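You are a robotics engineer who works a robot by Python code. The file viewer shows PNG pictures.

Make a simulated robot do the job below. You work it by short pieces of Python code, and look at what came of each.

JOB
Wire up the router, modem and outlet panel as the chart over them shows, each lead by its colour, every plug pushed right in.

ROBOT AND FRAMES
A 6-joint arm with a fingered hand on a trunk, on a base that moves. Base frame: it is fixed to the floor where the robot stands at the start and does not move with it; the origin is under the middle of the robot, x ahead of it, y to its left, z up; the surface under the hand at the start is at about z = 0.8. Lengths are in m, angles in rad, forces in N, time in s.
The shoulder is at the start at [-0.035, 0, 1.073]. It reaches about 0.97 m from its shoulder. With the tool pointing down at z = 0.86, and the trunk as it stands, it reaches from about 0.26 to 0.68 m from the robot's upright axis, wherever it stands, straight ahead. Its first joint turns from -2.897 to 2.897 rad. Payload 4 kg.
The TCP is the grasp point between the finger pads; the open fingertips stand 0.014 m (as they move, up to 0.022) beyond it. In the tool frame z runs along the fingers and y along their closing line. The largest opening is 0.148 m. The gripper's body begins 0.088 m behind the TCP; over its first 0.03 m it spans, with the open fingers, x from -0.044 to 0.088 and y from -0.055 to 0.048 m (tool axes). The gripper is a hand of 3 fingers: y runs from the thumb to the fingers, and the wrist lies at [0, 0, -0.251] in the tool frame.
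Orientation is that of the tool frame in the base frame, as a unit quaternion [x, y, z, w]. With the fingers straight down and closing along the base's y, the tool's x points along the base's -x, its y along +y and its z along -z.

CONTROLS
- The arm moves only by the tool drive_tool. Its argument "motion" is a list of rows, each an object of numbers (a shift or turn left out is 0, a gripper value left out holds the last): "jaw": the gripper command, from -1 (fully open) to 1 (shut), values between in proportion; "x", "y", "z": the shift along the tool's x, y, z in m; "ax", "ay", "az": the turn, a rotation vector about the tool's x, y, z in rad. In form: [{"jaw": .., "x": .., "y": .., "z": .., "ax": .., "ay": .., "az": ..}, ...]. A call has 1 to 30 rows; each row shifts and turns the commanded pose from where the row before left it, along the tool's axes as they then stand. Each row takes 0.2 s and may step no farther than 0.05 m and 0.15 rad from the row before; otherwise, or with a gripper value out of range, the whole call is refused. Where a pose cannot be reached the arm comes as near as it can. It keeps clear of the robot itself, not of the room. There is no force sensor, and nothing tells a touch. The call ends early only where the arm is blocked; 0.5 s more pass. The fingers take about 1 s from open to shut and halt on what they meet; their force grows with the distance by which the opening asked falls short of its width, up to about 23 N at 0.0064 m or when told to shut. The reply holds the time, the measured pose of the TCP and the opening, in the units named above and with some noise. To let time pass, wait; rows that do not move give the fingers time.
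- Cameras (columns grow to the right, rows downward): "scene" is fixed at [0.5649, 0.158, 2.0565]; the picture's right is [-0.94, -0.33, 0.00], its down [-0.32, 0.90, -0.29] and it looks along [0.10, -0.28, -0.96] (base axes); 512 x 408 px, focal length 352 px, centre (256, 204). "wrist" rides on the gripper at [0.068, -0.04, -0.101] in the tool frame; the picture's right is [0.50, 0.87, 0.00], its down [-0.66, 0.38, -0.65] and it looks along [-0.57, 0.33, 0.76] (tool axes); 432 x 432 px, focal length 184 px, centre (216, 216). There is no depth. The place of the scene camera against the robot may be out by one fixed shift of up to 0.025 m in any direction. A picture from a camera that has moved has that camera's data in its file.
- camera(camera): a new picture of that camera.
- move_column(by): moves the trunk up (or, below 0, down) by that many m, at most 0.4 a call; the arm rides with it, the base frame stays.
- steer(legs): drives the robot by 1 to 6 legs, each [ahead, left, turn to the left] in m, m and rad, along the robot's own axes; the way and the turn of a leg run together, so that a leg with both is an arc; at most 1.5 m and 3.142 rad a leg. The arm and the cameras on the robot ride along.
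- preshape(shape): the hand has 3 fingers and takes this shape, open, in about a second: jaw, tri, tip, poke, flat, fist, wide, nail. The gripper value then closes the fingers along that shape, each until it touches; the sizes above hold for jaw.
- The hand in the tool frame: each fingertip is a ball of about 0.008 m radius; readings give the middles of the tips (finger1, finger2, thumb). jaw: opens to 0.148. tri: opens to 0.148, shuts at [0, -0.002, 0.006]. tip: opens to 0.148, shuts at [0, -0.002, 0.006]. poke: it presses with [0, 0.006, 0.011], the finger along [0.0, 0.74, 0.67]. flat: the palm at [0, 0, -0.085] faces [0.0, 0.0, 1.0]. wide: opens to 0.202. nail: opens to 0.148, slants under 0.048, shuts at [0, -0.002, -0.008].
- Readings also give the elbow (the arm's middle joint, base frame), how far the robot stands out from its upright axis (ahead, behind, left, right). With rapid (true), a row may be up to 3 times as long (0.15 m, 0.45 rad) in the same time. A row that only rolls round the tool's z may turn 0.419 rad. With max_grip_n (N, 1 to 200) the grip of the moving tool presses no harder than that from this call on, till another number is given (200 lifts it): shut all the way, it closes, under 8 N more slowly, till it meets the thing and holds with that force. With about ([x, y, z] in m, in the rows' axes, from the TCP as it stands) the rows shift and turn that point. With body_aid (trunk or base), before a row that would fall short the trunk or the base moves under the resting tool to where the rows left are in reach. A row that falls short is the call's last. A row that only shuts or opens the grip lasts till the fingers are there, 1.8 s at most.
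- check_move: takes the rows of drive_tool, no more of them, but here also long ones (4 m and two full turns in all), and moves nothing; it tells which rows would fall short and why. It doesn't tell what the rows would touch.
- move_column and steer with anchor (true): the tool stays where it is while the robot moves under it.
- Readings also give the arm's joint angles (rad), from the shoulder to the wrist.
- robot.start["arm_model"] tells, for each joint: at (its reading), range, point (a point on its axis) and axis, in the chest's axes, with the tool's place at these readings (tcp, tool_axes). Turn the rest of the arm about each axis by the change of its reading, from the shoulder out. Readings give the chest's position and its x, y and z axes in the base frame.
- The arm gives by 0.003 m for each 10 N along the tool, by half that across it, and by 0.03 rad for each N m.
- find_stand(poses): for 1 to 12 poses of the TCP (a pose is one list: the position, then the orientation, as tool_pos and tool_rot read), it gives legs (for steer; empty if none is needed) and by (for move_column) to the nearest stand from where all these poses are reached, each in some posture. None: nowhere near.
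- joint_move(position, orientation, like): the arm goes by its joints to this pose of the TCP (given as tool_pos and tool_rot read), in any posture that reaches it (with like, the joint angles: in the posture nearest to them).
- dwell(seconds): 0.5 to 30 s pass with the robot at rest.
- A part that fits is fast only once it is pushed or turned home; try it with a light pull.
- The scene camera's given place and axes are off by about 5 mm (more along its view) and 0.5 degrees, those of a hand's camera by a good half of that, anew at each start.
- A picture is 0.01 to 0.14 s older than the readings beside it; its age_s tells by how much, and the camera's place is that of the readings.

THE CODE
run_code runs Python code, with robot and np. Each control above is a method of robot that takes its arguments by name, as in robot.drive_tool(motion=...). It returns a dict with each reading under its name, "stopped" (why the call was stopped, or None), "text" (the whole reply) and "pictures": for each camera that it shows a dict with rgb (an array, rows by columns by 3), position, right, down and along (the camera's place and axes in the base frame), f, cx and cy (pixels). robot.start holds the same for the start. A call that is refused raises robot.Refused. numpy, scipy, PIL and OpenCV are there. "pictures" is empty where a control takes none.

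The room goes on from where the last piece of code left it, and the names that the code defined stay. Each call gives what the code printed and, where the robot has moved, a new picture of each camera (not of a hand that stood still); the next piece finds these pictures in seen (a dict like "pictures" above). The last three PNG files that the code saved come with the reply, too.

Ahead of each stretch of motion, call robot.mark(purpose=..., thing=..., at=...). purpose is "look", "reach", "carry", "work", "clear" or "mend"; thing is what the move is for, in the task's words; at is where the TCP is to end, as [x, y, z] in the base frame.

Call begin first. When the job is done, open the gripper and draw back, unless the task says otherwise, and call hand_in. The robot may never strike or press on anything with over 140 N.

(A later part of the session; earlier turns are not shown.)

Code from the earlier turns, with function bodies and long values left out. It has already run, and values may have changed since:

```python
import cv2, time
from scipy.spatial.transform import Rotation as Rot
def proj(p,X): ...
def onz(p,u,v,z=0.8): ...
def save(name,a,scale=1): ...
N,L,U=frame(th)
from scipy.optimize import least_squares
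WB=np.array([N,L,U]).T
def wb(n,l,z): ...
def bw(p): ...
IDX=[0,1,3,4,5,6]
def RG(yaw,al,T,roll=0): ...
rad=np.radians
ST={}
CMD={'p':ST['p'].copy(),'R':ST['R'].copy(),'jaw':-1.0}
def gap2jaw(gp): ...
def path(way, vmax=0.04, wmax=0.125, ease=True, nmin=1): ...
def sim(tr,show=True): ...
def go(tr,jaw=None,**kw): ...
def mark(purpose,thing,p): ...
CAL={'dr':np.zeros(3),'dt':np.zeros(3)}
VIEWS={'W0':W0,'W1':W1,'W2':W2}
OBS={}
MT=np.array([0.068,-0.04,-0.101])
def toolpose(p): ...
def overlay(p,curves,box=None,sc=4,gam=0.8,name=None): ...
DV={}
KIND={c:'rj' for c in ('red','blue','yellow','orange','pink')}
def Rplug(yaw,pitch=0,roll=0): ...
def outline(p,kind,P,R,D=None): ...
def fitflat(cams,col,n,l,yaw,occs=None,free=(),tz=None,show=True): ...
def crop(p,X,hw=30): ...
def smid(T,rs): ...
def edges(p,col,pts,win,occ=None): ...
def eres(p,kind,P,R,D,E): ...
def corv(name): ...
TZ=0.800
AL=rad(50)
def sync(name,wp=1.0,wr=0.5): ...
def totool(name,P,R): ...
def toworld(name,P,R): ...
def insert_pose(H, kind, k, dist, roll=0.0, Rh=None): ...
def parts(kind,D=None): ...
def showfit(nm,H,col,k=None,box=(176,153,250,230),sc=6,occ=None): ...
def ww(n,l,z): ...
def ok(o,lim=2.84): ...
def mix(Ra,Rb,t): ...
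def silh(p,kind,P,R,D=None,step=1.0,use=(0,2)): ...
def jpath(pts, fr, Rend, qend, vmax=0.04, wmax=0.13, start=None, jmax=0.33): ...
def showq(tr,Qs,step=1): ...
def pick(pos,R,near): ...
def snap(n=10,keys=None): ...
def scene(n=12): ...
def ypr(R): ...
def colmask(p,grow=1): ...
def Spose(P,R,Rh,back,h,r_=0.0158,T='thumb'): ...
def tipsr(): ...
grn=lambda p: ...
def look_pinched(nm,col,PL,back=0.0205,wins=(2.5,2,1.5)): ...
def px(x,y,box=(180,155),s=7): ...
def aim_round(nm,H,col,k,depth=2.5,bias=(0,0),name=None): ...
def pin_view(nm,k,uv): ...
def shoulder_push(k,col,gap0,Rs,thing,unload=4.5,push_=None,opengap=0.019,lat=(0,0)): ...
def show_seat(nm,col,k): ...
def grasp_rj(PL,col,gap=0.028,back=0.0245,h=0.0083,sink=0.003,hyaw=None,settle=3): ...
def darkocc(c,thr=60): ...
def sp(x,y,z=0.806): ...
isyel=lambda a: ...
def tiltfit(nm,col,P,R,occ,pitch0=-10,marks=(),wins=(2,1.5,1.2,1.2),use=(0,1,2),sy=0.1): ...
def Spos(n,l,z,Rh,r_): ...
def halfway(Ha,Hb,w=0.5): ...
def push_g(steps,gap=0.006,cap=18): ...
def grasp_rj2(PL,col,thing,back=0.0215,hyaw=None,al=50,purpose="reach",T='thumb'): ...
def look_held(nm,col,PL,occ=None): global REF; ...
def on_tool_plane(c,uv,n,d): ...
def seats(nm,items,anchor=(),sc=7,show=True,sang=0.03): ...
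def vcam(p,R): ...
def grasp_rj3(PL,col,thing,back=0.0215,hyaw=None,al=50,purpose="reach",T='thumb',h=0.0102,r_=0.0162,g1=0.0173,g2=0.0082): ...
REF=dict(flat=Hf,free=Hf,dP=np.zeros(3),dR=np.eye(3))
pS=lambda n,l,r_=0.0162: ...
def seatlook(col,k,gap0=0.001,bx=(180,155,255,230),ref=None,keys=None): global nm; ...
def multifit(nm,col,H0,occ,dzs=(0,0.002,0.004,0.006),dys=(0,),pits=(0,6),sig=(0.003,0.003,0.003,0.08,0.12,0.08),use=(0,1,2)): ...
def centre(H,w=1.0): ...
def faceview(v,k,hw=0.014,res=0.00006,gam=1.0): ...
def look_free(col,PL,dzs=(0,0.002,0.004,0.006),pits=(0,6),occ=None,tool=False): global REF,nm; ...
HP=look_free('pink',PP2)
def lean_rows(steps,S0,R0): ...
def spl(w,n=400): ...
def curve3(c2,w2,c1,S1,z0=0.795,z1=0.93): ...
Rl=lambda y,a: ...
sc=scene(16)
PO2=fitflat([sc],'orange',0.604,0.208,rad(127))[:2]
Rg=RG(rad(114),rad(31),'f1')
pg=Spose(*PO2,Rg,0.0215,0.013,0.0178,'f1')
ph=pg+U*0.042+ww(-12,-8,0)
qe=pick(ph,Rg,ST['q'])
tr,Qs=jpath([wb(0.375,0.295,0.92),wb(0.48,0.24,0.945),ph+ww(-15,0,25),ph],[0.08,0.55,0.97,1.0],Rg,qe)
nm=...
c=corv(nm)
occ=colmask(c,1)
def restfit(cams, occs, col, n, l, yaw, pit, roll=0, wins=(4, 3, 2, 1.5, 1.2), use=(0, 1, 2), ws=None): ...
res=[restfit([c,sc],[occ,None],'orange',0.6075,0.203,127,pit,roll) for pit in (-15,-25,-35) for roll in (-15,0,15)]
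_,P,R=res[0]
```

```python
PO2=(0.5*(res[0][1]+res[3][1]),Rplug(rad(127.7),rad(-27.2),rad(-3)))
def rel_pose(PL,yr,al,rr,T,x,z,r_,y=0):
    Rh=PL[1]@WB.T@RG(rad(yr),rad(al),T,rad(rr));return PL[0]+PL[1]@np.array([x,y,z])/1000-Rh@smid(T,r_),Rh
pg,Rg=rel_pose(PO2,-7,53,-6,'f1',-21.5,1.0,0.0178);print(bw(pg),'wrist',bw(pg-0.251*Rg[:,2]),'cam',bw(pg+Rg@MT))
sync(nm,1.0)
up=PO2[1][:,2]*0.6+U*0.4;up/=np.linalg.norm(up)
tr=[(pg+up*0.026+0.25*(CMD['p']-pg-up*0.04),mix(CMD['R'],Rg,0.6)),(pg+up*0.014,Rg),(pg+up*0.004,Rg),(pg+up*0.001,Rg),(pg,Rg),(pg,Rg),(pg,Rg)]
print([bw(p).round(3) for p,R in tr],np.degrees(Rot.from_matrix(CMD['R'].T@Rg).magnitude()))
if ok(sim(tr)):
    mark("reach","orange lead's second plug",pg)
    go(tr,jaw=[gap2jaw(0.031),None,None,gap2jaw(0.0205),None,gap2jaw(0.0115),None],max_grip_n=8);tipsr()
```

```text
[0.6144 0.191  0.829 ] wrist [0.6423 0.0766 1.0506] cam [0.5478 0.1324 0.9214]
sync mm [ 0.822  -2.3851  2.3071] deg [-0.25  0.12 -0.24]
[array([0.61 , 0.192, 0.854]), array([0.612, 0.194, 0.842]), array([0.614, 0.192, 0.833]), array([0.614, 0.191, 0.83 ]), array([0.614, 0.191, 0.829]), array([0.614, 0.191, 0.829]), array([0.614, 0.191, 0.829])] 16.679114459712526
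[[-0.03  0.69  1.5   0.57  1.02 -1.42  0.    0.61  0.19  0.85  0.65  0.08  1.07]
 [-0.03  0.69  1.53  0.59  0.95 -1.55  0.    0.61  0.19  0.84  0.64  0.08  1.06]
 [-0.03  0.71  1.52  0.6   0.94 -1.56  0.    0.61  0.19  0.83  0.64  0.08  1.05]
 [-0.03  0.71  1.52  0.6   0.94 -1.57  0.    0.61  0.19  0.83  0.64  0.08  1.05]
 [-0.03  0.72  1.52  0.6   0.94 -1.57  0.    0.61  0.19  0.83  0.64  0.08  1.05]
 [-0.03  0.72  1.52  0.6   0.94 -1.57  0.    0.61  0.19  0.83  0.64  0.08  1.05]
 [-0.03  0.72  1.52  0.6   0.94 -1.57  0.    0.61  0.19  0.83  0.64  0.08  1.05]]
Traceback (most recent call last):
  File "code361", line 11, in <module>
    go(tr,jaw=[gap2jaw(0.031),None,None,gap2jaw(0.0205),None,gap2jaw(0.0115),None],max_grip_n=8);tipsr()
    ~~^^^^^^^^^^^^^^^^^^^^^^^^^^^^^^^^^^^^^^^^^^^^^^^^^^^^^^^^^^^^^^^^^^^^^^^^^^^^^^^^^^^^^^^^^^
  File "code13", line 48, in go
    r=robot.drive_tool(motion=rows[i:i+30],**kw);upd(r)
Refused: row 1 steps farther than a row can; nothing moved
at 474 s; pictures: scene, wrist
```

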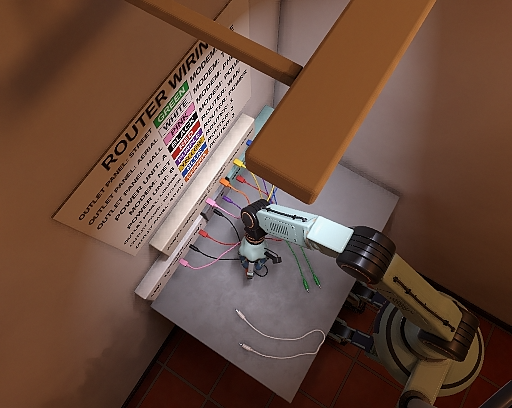

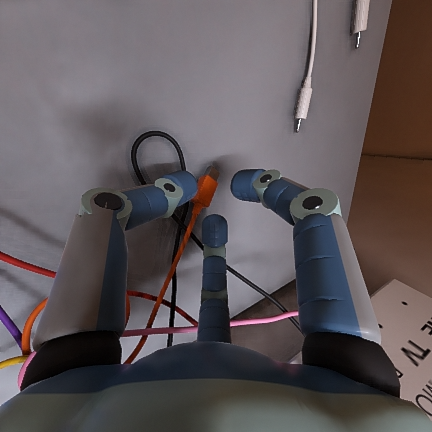

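```python
d0=CMD['p']-pg-up*0.04
tr=[(pg+up*0.033+0.6*d0,mix(CMD['R'],Rg,0.36)),(pg+up*0.025+0.2*d0,mix(CMD['R'],Rg,0.75)),(pg+up*0.014,Rg),(pg+up*0.004,Rg),(pg+up*0.001,Rg),(pg,Rg),(pg,Rg),(pg,Rg)]
if ok(sim(tr,False)):
    go(tr,jaw=[gap2jaw(0.031),None,None,None,gap2jaw(0.0205),None,gap2jaw(0.0115),None],max_grip_n=8);tipsr()
def ingrip(H,T=None,al=AL):
    T=T or TT;Rh=RG(0,al,T);tp=np.array(ST['tips'])
    print('plug vs hand: yaw,pitch up,roll',ypr(Rh@H[1]),' tips',[((t-H[0])@H[1]*1000).round(1).tolist() for t in tp])
def centre(H,w=1.0):
    tp=np.array(ST['tips']);m=0.5*(tp[0]+tp[1]) if TT=='thumb' else 0.5*(tp[1]+tp[2]);y=(m-H[0])@H[1][:,1]
    d=H[0]-H[1][:,0]*0.008-MT;d/=np.linalg.norm(d);s=w*y/(d@H[1][:,1]);print('centre shift',(s*d@H[1]*1000).round(2));return H[0]+s*d,H[1]
TT='f1'
HO=look_free('orange',PO2,dzs=(0,0.002,0.004),pits=(-6,0,6))
```

```text
t 475.9 at [0.6158 0.192  0.827 ] err mm [ 1.36    0.9854 -1.9759] rot err deg [ 0.25 -0.09  0.05] gap 0.0145 q [-0.03   0.721  1.517  0.604  0.937 -1.573]
gap 0.0145 r [ 5.9 14.8 14.5] z [1.7 5.2 5.8]
W192 sockets []
scores [np.float64(83.3), np.float64(82.9), np.float64(82.9), np.float64(82.8), np.float64(82.7), np.float64(82.4), np.float64(82.3), np.float64(81.9), np.float64(38.8)]
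plug vs hand: yaw,pitch up,roll [8.6 0.5 4.4]  tips [[-17.0, -0.3, 13.3], [-23.3, -15.0, 4.1], [-20.5, 11.2, -0.3]]
centre shift [ 1.26 -1.89 -2.27]
W192 [0.6068 0.2051 0.8076] [129.9 -24.7  -4.2]
plug vs hand: yaw,pitch up,roll [8.6 0.5 4.4]  tips [[-18.3, 1.5, 15.5], [-24.5, -13.1, 6.4], [-21.8, 13.1, 1.9]]
[[5.4, 2.4, 1.7], [-11.0, 9.9, 5.2], [0.0, -14.5, 5.8]]
at 476 s; pictures: scene, wrist, a.png
```

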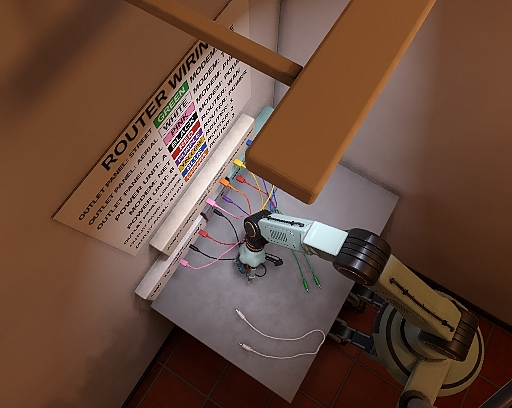

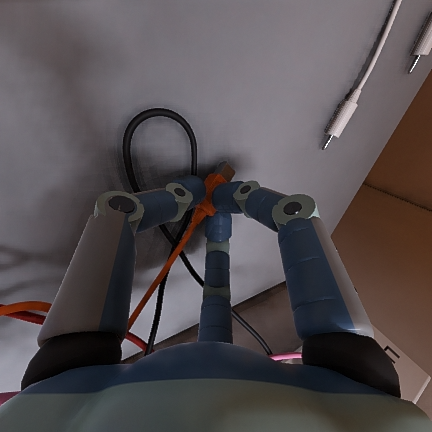

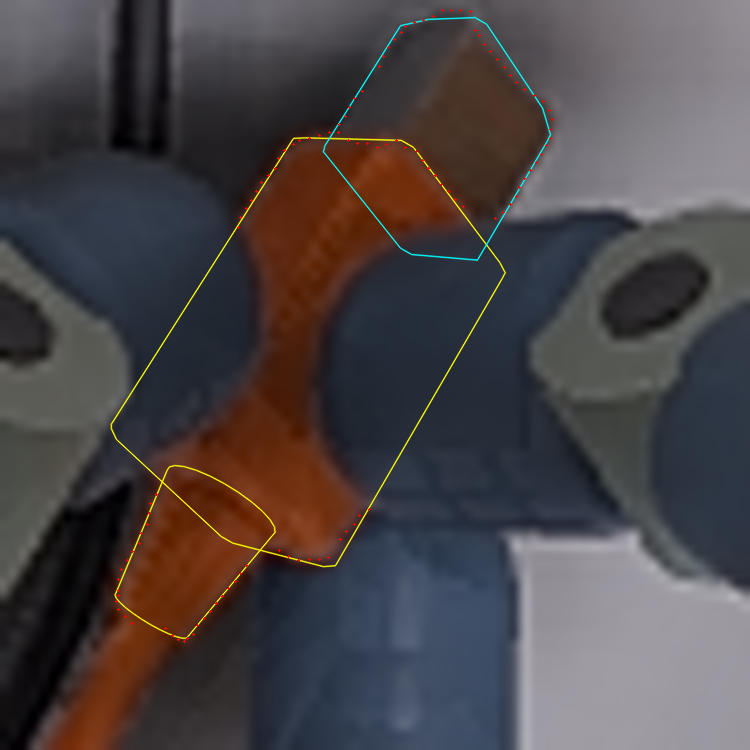

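```python
HO=halfway(REF['free'],HO);PLc=toworld(nm,*HO);sync(nm,1.0)
p0,R0=CMD['p'].copy(),CMD['R'].copy()
Rg=Rot.from_rotvec(PLc[1][:,0]*rad(2.5)).as_matrix()@R0;pg=p0-PLc[1][:,2]*0.0032+PLc[1][:,0]*0.0005
tr=[(p0,R0),(pg,Rg),(pg,Rg),(pg,Rg),(pg,Rg)]
mark("reach","orange lead's second plug",pg)
go(tr,jaw=[gap2jaw(0.021),None,None,gap2jaw(0.0115),None],max_grip_n=8);tipsr()
HO=look_free('orange',PLc,dzs=(0,0.002,0.004),pits=(-6,0,6))
```

```text
sync mm [ 1.      0.1111 -0.6855] deg [ 0.25 -0.1   0.01]
t 477.9 at [0.6145 0.1907 0.8238] err mm [-1.6202  0.0879 -1.3813] rot err deg [-0.22  0.02  0.1 ] gap 0.0193 q [-0.037  0.733  1.492  0.564  0.953 -1.503]
gap 0.0193 r [10.6 15.1 15.6] z [2.6 5.  4.3]
W193 sockets []
scores [np.float64(88.6), np.float64(88.3), np.float64(87.1), np.float64(86.4), np.float64(85.6), np.float64(59.3), np.float64(42.1), np.float64(30.0), np.float64(28.1)]
plug vs hand: yaw,pitch up,roll [7.2 1.6 2.8]  tips [[-11.7, -2.2, 14.0], [-22.4, -16.0, 1.0], [-20.9, 11.4, -1.6]]
centre shift [ 1.57 -2.29 -2.95]
W193 [0.6065 0.2046 0.8075] [128.6 -23.5  -3.8]
plug vs hand: yaw,pitch up,roll [7.2 1.6 2.8]  tips [[-13.3, 0.1, 17.0], [-24.0, -13.7, 4.0], [-22.5, 13.7, 1.4]]
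[[9.3, 5.0, 2.6], [-11.9, 9.3, 5.0], [0.0, -15.6, 4.3]]
at 478 s; pictures: scene, wrist, a.png
```

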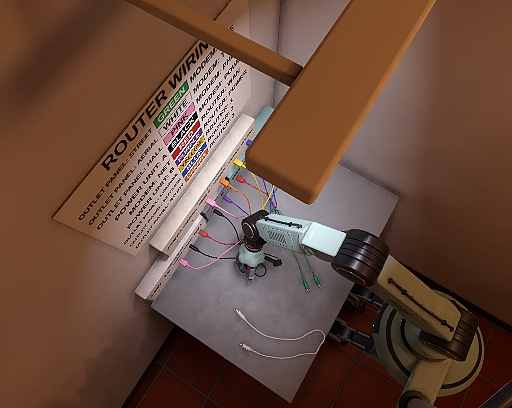

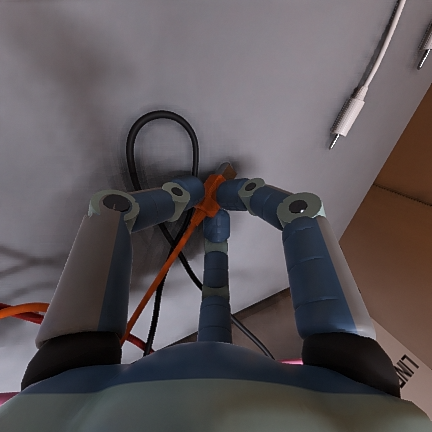

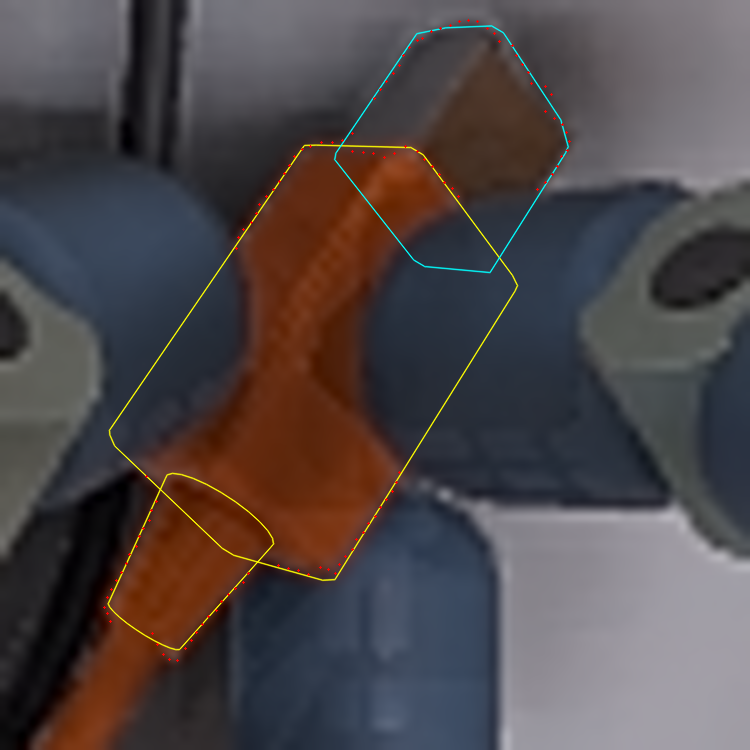

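```python
def tipview(v,H=None,col=None,bx=(170,150,270,250),s=9):
    c=corv(v);pt,Rt=toolpose(c['raw']);im=overlay(c,outline(c,KIND[col],*toworld(v,*H)) if H else [],bx,s,gam=0.55)
    for t in VIEWS[v]['tips']:
        X=pt+Rt@t;uv=proj(c,X);rr=0.008*184/((X-c['position'])@c['along']);cv2.circle(im,tuple(((uv-bx[:2])*s).astype(int)),int(rr*s),(255,0,0),1)
    return im
save('a.png',np.hstack([tipview(nm,REF['free'],'orange'),tipview('W179',HP,'pink')]))
print(CAL, bw(toworld(nm,*REF['free'])[0]))
```

```text
{'dr': array([0.0017, 0.0002, 0.0006]), 'dt': array([0.0009, 0.0001, 0.0036]), 'dth': np.float64(0.00813813320317692)} [0.6048 0.2028 0.8106]
at 478 s; pictures: a.png
```

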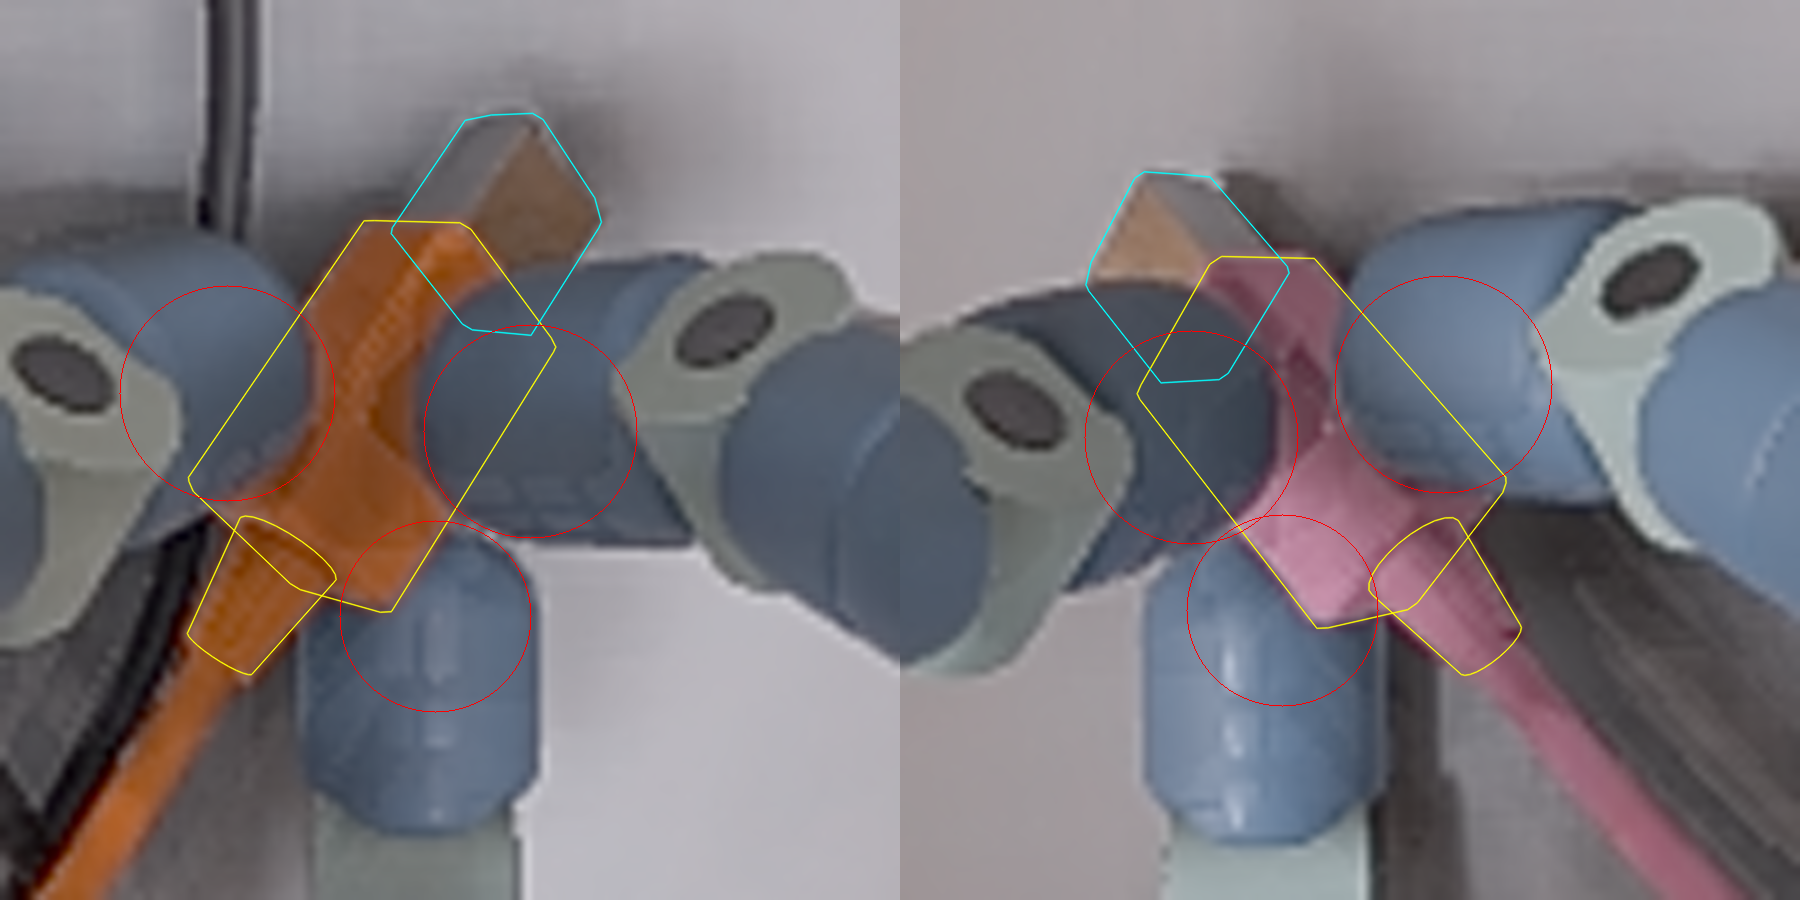

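```python
TC=-0.0012*np.array([0.5,0.866,0])
def centre(H,w=1.0):
    tp=np.array(ST['tips'])+TC;m=0.5*(tp[0]+tp[1]) if TT=='thumb' else 0.5*(tp[1]+tp[2]);y=(m-H[0])@H[1][:,1]
    d=H[0]-H[1][:,0]*0.008-MT;d/=np.linalg.norm(d);s=w*y/(d@H[1][:,1]);print('centre shift',(s*d@H[1]*1000).round(2));return H[0]+s*d,H[1]
def ingrip(H,T=None,al=AL):
    T=T or TT;Rh=RG(0,al,T);tp=np.array(ST['tips'])+TC
    print('plug vs hand: yaw,pitch up,roll',ypr(Rh@H[1]),' tips',[((t-H[0])@H[1]*1000).round(1).tolist() for t in tp])
HO=centre(REF['free']);ingrip(HO)
def hold_pose(H,boot,yaw,pit,roll=0):
    Rp=Rplug(rad(yaw),rad(pit),rad(roll));Rh=Rp@H[1].T;P=wb(*boot)+Rp[:,0]*0.037;return P-Rh@H[0],Rh
sync(nm,1.0)
w1=hold_pose(HO,(0.615,0.19,0.865),128,-18);w2=hold_pose(HO,(0.575,0.225,0.93),126,-8);w3=hold_pose(HO,(0.534,0.258,0.98),125,0)
tr=path([w1,w2,w3],vmax=0.025);o=sim(tr)
if ok(o):
    mark("carry","orange lead's second plug to router socket 3",insert_pose(HO,'rj','3',0.017)[0])
    go(tr,jaw=[None,gap2jaw(0.010)]+[None]*(len(tr)-2),max_grip_n=10);tipsr()
    HO=look_free('orange',HO,dzs=(0,-0.002),pits=(0,6),tool=True)
    sc=scene(6);save('b.png',overlay(sc,[],(185,150,325,300),7,gam=0.8))
```

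```text
centre shift [ 1.13 -1.65 -2.12]
plug vs hand: yaw,pitch up,roll [7.2 1.6 2.8]  tips [[-13.5, 0.1, 15.3], [-24.2, -13.7, 2.3], [-22.6, 13.7, -0.2]]
sync mm [-0.565   0.581   0.9919] deg [-0.16 -0.04  0.06]
[[-0.04  0.72  1.48  0.56  1.   -1.47  0.    0.61  0.19  0.84  0.65  0.08  1.06]
 [-0.04  0.7   1.46  0.56  1.09 -1.41  0.    0.61  0.2   0.86  0.66  0.08  1.08]
 [-0.04  0.67  1.46  0.58  1.14 -1.38  0.    0.6   0.21  0.88  0.65  0.08  1.09]
 [-0.04  0.64  1.48  0.62  1.19 -1.37  0.    0.59  0.22  0.9   0.65  0.09  1.11]
 [-0.05  0.6   1.51  0.65  1.22 -1.37  0.    0.58  0.23  0.92  0.64  0.09  1.12]
 [-0.05  0.57  1.54  0.69  1.25 -1.36  0.    0.56  0.24  0.94  0.63  0.09  1.13]
 [-0.06  0.53  1.58  0.72  1.28 -1.35  0.    0.55  0.25  0.96  0.63  0.09  1.14]
 [-0.07  0.5   1.61  0.76  1.31 -1.35  0.    0.54  0.26  0.97  0.62  0.1   1.15]
 [-0.07  0.48  1.64  0.79  1.33 -1.34  0.    0.53  0.27  0.99  0.61  0.1   1.15]
 [-0.08  0.46  1.65  0.8   1.34 -1.34  0.    0.53  0.27  0.99  0.61  0.1   1.16]]
t 480.3 at [0.5253 0.272  0.988 ] err mm [-0.0242  1.5231 -1.959 ] rot err deg [ 0.    0.12 -0.01] gap 0.0177 q [-0.079  0.468  1.649  0.799  1.328 -1.346]
gap 0.0177 r [ 7.6 15.1 15.6] z [1.7 5.  4.3]
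W194 sockets ['LINE', 'TV']
scores [np.float64(86.1), np.float64(85.5), np.float64(85.3), np.float64(84.5)]
plug vs hand: yaw,pitch up,roll [ 5.4 -3.5  1.2]  tips [[-17.0, -0.5, 13.5], [-23.5, -14.1, 1.1], [-22.7, 13.4, -0.7]]
centre shift [ 0.33 -0.38 -0.5 ]
W194 [0.5137 0.2888 0.9766] [123.   -5.1  -1.7]
plug vs hand: yaw,pitch up,roll [ 5.4 -3.5  1.2]  tips [[-17.3, -0.1, 14.0], [-23.8, -13.8, 1.6], [-23.1, 13.8, -0.1]]
[[6.6, 3.8, 1.7], [-11.9, 9.3, 5.0], [0.0, -15.6, 4.3]]
at 480 s; pictures: scene, wrist, a.png, b.png
```

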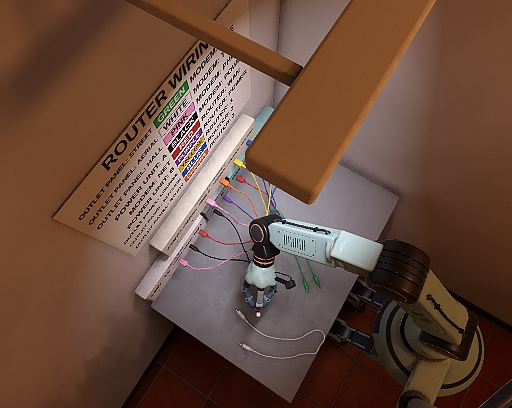

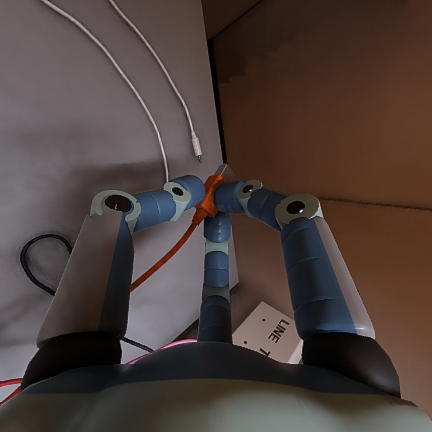

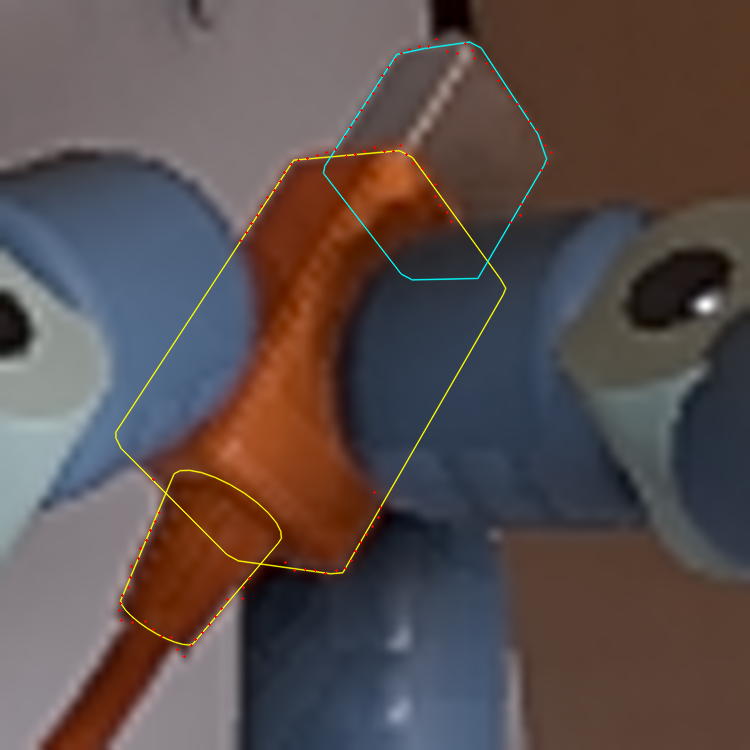

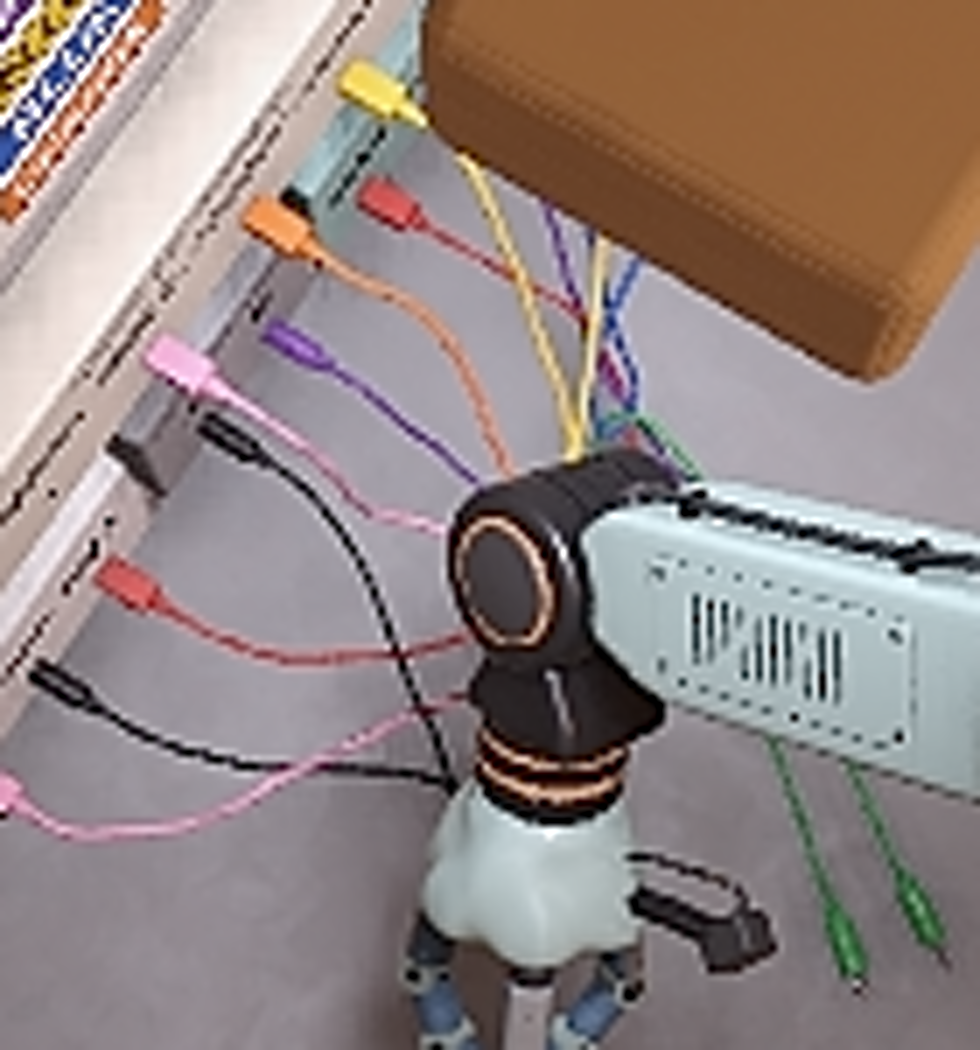

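```python
for k in [k for k in OBS if k[0]==nm]: del OBS[k]
p0,R0=CMD['p'].copy(),CMD['R'].copy();d=ww(-29,42,35)
go([(p0+d*f,R0) for f in (0.2,0.5,0.8,1.0)]);tipsr()
HO=look_free('orange',HO,dzs=(0,),pits=(0,4),tool=True)
sc=scene(6);save('b.png',overlay(sc,[],(185,150,325,300),7,gam=0.8))
```

```text
t 481.6 at [0.4959 0.314  1.0224] err mm [-0.1006  1.7529 -2.559 ] rot err deg [-0.03 -0.09 -0.08] gap 0.0177 q [-0.169  0.363  1.721  0.824  1.293 -1.265]
gap 0.0177 r [ 7.6 15.1 15.6] z [1.7 5.  4.3]
W195 sockets ['LINE']
scores [np.float64(64.1), np.float64(63.7)]
plug vs hand: yaw,pitch up,roll [ 5.4 -3.1 -0. ]  tips [[-16.7, -0.8, 13.6], [-23.3, -14.2, 0.9], [-22.6, 13.4, -0.2]]
centre shift [ 0.33 -0.37 -0.52]
W195 [0.4845 0.3317 1.0121] [122.8  -4.7  -3. ]
plug vs hand: yaw,pitch up,roll [ 5.4 -3.1 -0. ]  tips [[-17.1, -0.4, 14.1], [-23.7, -13.8, 1.4], [-22.9, 13.8, 0.3]]
[[6.6, 3.8, 1.7], [-11.9, 9.3, 5.0], [0.0, -15.6, 4.3]]
at 482 s; pictures: scene, wrist, a.png, b.png
```

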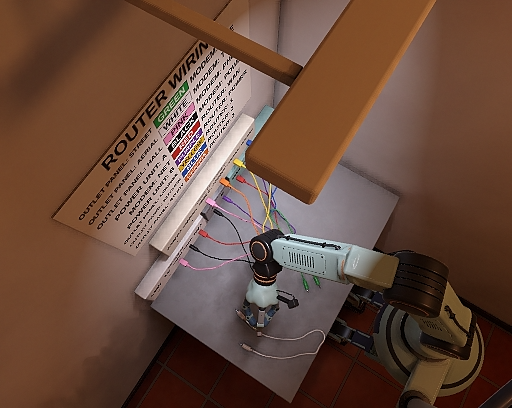

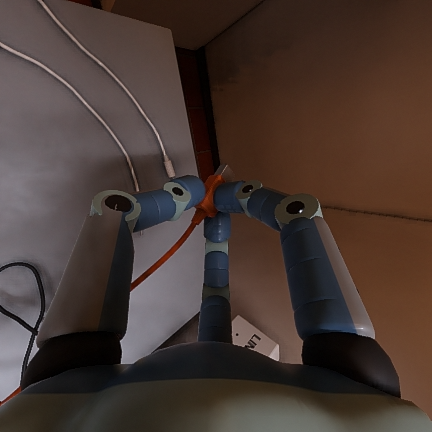

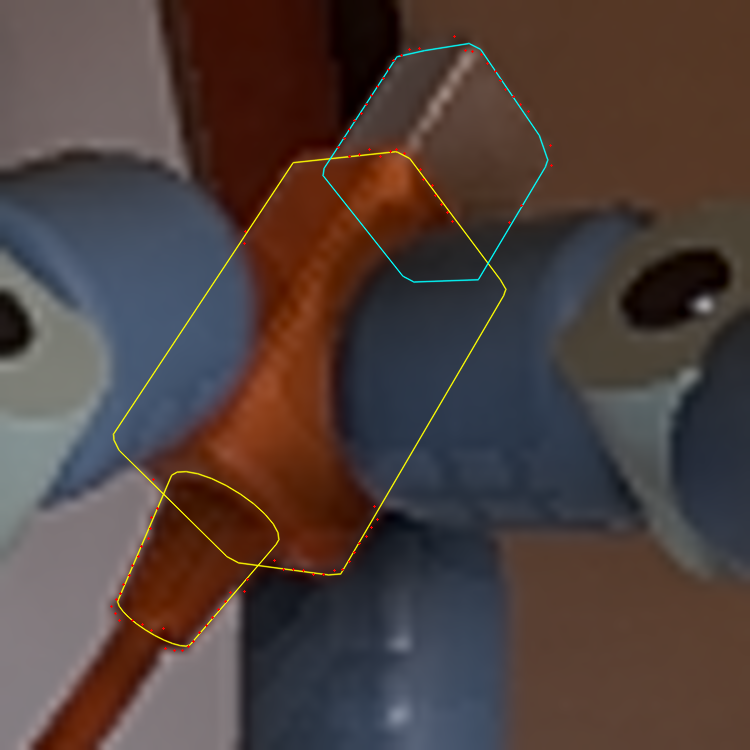

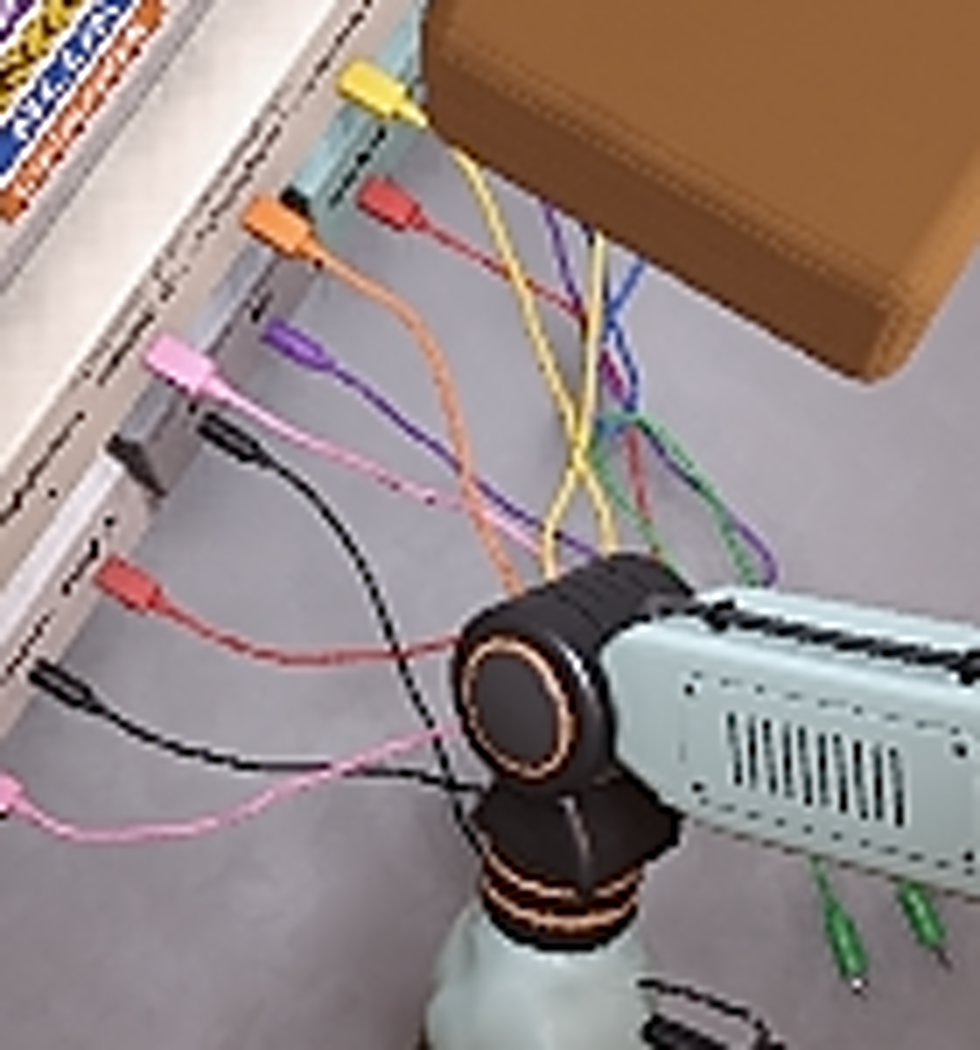

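```python
for k in [k for k in OBS if k[0]==nm]: del OBS[k]
sync(nm,1.0)
w1=hold_pose(HO,(0.545,0.355,1.075),117,4,-3);w2=hold_pose(HO,(0.585,0.41,1.125),110,10,-3)
tr=path([w1,w2],vmax=0.025);o=sim(tr)
if ok(o):
    go(tr);tipsr()
    HO=look_free('orange',HO,dzs=(0,),pits=(0,4),tool=True)
    sc=scene(6);save('b.png',overlay(sc,[],(185,150,325,300),7,gam=0.8))
```

```text
sync mm [ 0.1913  1.3061 -1.1934] deg [-0.01 -0.09 -0.07]
[[-0.17  0.37  1.69  0.84  1.31 -1.24  0.    0.5   0.32  1.03  0.58  0.15  1.19]
 [-0.18  0.38  1.64  0.88  1.34 -1.19  0.    0.51  0.33  1.05  0.59  0.15  1.2 ]
 [-0.19  0.39  1.59  0.92  1.36 -1.15  0.    0.52  0.35  1.07  0.6   0.16  1.21]
 [-0.2   0.41  1.54  0.96  1.38 -1.1   0.    0.53  0.36  1.08  0.61  0.17  1.22]
 [-0.22  0.42  1.5   1.    1.38 -1.06  0.    0.55  0.38  1.1   0.61  0.17  1.23]
 [-0.23  0.43  1.45  1.04  1.37 -1.01  0.    0.56  0.39  1.11  0.62  0.18  1.24]
 [-0.25  0.45  1.4   1.07  1.36 -0.96  0.    0.57  0.41  1.12  0.63  0.19  1.24]
 [-0.26  0.46  1.37  1.1   1.35 -0.92  0.    0.58  0.42  1.13  0.63  0.2   1.25]
 [-0.27  0.46  1.35  1.11  1.35 -0.91  0.    0.58  0.42  1.14  0.63  0.2   1.25]]
t 484.3 at [0.5813 0.422  1.1373] err mm [0.6127 0.1269 0.0326] rot err deg [-0.21  0.1  -0.02] gap 0.0171 q [-0.265  0.466  1.353  1.103  1.349 -0.906]
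gap 0.0171 r [ 6.4 14.  15.6] z [2.2 5.8 4.3]
W196 sockets ['LINE']
scores [np.float64(61.3), np.float64(61.1)]
plug vs hand: yaw,pitch up,roll [ 1.6 -5.9 -0.2]  tips [[-17.3, -0.2, 12.6], [-21.2, -14.0, 0.9], [-23.1, 12.6, -0.2]]
centre shift [ 0.72 -0.66 -0.96]
W196 [0.5745 0.4435 1.1292] [106.1   7.2  -2.1]
plug vs hand: yaw,pitch up,roll [ 1.6 -5.9 -0.2]  tips [[-18.0, 0.4, 13.6], [-21.9, -13.3, 1.8], [-23.8, 13.3, 0.8]]
[[5.9, 2.4, 2.2], [-11.1, 8.6, 5.8], [0.0, -15.6, 4.3]]
at 487 s; pictures: scene, wrist, a.png, b.png
```

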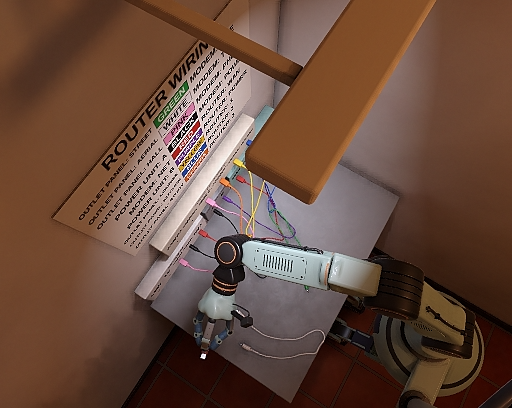

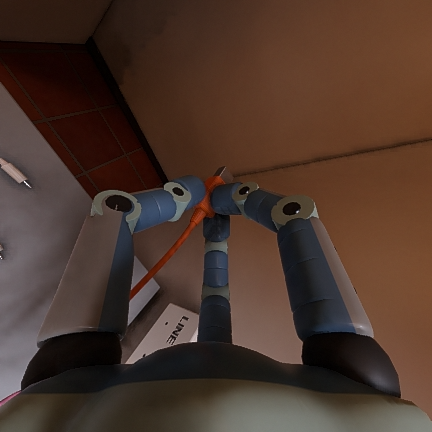

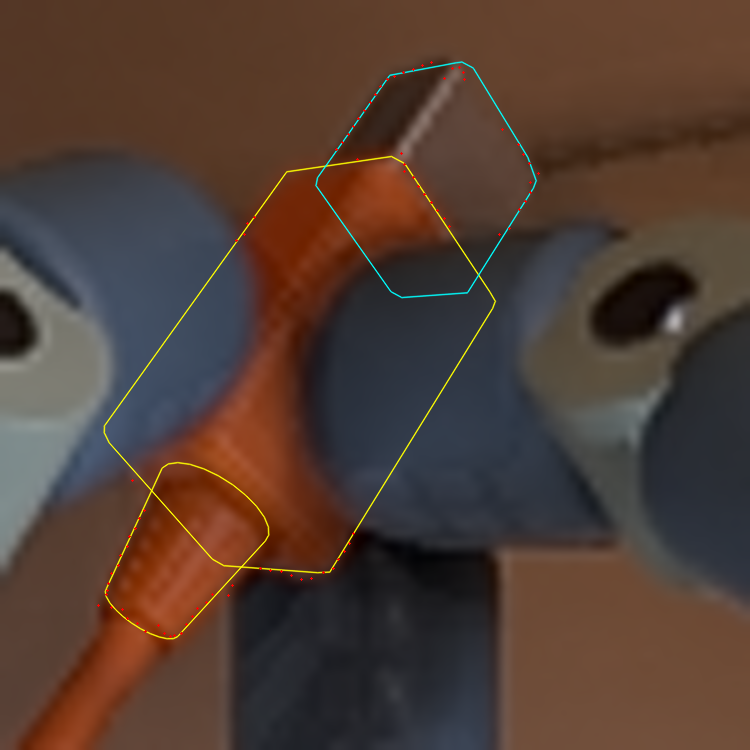

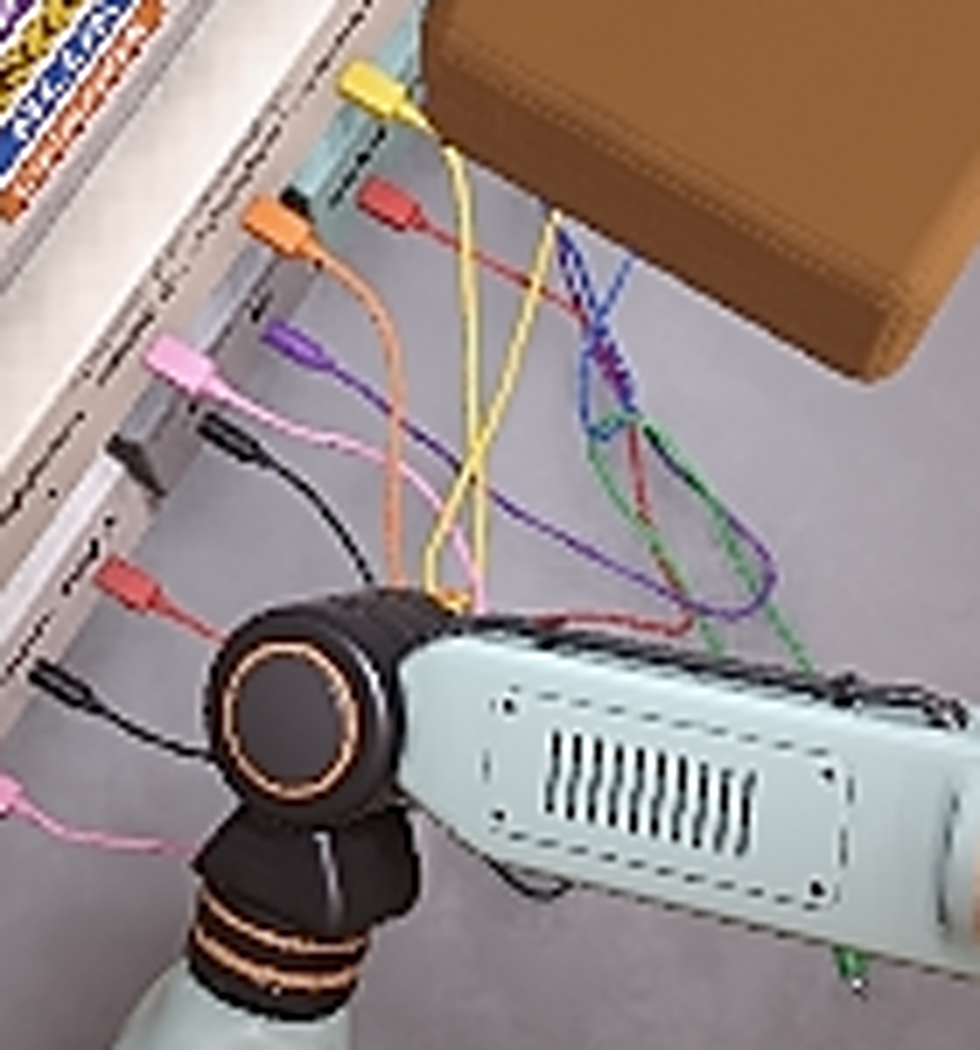

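```python
for k in [k for k in OBS if k[0]==nm]: del OBS[k]
print('link',[bw(onz(sc,249.3,235.7,z)) for z in (1.0,1.04)])
Re=RG(rad(-3),rad(54),'f1',rad(-1));pe,_=insert_pose(HO,'rj','3',0.030,Rh=Re);pe=pe+ww(0,6,4)
print(bw(pe),ypr(Re@HO[1]));qe=pick(pe,Re,ST['q']);print(qe[IDX])
sync(nm,1.0)
tr,Qs=jpath([wb(0.535,0.25,1.09),wb(0.515,0.04,1.06),wb(0.565,-0.15,1.02),wb(0.66,-0.245,0.965),pe],[0.2,0.5,0.82,0.98,1.0],Re,qe,vmax=0.038)
showq(tr,Qs,1);print(ok(sim(tr,False)),len(tr))
print([ypr(R@HO[1]).tolist() for p,R in tr[::3]])
```

```text
link [array([0.6575, 0.114 , 1.    ]), array([0.6524, 0.1207, 1.04  ])]
[ 0.752  -0.2676  0.9406] [-1.5 -2.  -1.3]
[ 0.589   0.6771  1.5192  1.7765  0.4793 -1.0163]
sync mm [ 1.033  -1.2892 -0.6046] deg [-0.16  0.08  0.02]
[-0.23  0.43  1.44  1.12  1.33 -0.91] [0.575 0.402 1.13 ] wrist [0.62 0.18 1.24] z [-0.18  0.87 -0.45]
[-0.17  0.35  1.59  1.14  1.3  -0.91] [0.564 0.367 1.12 ] wrist [0.6  0.15 1.23] z [-0.13  0.88 -0.45]
[-0.11  0.29  1.73  1.17  1.27 -0.92] [0.553 0.332 1.109] wrist [0.57 0.11 1.22] z [-0.06  0.89 -0.46]
[-0.03  0.22  1.85  1.2   1.23 -0.92] [0.544 0.297 1.1  ] wrist [0.54 0.08 1.22] z [ 0.02  0.88 -0.47]
[ 0.04  0.16  1.96  1.23  1.19 -0.93] [0.537 0.261 1.092] wrist [0.51 0.04 1.21] z [ 0.11  0.87 -0.49]
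[ 0.12  0.1   2.06  1.26  1.15 -0.93] [0.53  0.224 1.086] wrist [0.48 0.01 1.21] z [ 0.2   0.84 -0.5 ]
[ 0.2   0.05  2.15  1.29  1.11 -0.94] [0.523 0.189 1.08 ] wrist [ 0.45 -0.01  1.21] z [ 0.3   0.8  -0.52]
[ 0.28 -0.    2.23  1.33  1.06 -0.94] [0.517 0.154 1.076] wrist [ 0.42 -0.03  1.21] z [ 0.39  0.75 -0.54]
[ 0.36 -0.05  2.29  1.36  1.02 -0.95] [0.512 0.119 1.071] wrist [ 0.39 -0.05  1.21] z [ 0.48  0.68 -0.55]
[ 0.43 -0.08  2.33  1.4   0.97 -0.95] [0.51  0.084 1.067] wrist [ 0.37 -0.07  1.21] z [ 0.56  0.6  -0.57]
[ 0.5  -0.08  2.35  1.43  0.92 -0.96] [0.514 0.046 1.061] wrist [ 0.36 -0.08  1.21] z [ 0.63  0.51 -0.59]
[ 0.55 -0.06  2.35  1.47  0.87 -0.97] [0.522 0.01  1.055] wrist [ 0.35 -0.1   1.21] z [ 0.68  0.43 -0.6 ]
[ 0.59 -0.03  2.33  1.51  0.82 -0.97] [ 0.531 -0.026  1.048] wrist [ 0.35 -0.11  1.2 ] z [ 0.71  0.34 -0.61]
[ 0.62  0.    2.3   1.56  0.76 -0.98] [ 0.54  -0.062  1.042] wrist [ 0.35 -0.13  1.2 ] z [ 0.74  0.26 -0.62]
[ 0.65  0.04  2.26  1.6   0.71 -0.99] [ 0.55  -0.098  1.034] wrist [ 0.36 -0.14  1.19] z [ 0.75  0.18 -0.63]
[ 0.67  0.1   2.22  1.64  0.66 -0.99] [ 0.56  -0.133  1.025] wrist [ 0.37 -0.16  1.19] z [ 0.76  0.1  -0.64]
[ 0.68  0.16  2.16  1.67  0.61 -1.  ] [ 0.572 -0.167  1.014] wrist [ 0.38 -0.18  1.18] z [ 0.76  0.04 -0.65]
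[ 0.68  0.24  2.08  1.71  0.57 -1.01] [ 0.593 -0.195  0.999] wrist [ 0.4  -0.19  1.16] z [ 0.75 -0.   -0.66]
[ 0.67  0.33  1.99  1.74  0.53 -1.01] [ 0.619 -0.218  0.984] wrist [ 0.43 -0.21  1.15] z [ 0.75 -0.03 -0.66]
[ 0.65  0.42  1.88  1.76  0.5  -1.01] [ 0.648 -0.238  0.97 ] wrist [ 0.46 -0.22  1.13] z [ 0.76 -0.05 -0.65]
[ 0.64  0.5   1.77  1.77  0.49 -1.01] [ 0.68  -0.254  0.958] wrist [ 0.49 -0.24  1.12] z [ 0.77 -0.06 -0.64]
[ 0.61  0.59  1.65  1.77  0.48 -1.02] [ 0.715 -0.263  0.948] wrist [ 0.52 -0.25  1.1 ] z [ 0.79 -0.06 -0.62]
[ 0.6   0.65  1.56  1.78  0.48 -1.02] [ 0.741 -0.267  0.943] wrist [ 0.54 -0.25  1.09] z [ 0.8  -0.06 -0.6 ]
[ 0.59  0.68  1.52  1.78  0.48 -1.02] [ 0.752 -0.268  0.941] wrist [ 0.55 -0.25  1.09] z [ 0.81 -0.05 -0.59]
True 24
[[103.1, 7.3, 0.1], [84.2, 5.7, 9.4], [62.5, 2.2, 12.5], [40.6, -1.2, 11.0], [21.4, -3.8, 7.9], [5.9, -5.9, 4.7], [-2.8, -7.0, 2.3], [-2.8, -3.9, -0.2]]
at 487 s; pictures: none, as the robot has not moved
```

```python
trO=tr
go(tr[:20]+[(0.5*(tr[19][0]+tr[20][0]),tr[20][1])]);tipsr()
HO=look_free('orange',HO,dzs=(0,),pits=(0,5),tool=True)
sc=scene(6);save('b.png',overlay(sc,[],(185,150,325,300),7,gam=0.8))
```

```text
t 491.7 at [ 0.6642 -0.2457  0.9618] err mm [ 0.3096  0.2506 -2.2438] rot err deg [-0.02  0.31 -0.02] gap 0.0163 q [ 0.639  0.464  1.833  1.799  0.496 -1.056]
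gap 0.0163 r [ 6.4 14.  15.6] z [2.8 4.1 4.3]
W197 sockets ['3']
scores [np.float64(85.3), np.float64(84.9)]
plug vs hand: yaw,pitch up,roll [ 0.9 -7.3 -1.3]  tips [[-17.6, -0.2, 12.6], [-22.8, -13.7, 2.0], [-23.8, 12.9, 0.2]]
centre shift [ 0.45 -0.38 -0.57]
W197 [ 0.6862 -0.2461  0.9505] [-4.3 -7.1 -0.6]
plug vs hand: yaw,pitch up,roll [ 0.9 -7.3 -1.3]  tips [[-18.0, 0.2, 13.2], [-23.3, -13.3, 2.5], [-24.2, 13.3, 0.8]]
[[5.9, 2.5, 2.8], [-10.9, 8.8, 4.1], [0.0, -15.6, 4.3]]
at 492 s; pictures: scene, wrist, a.png, b.png
```

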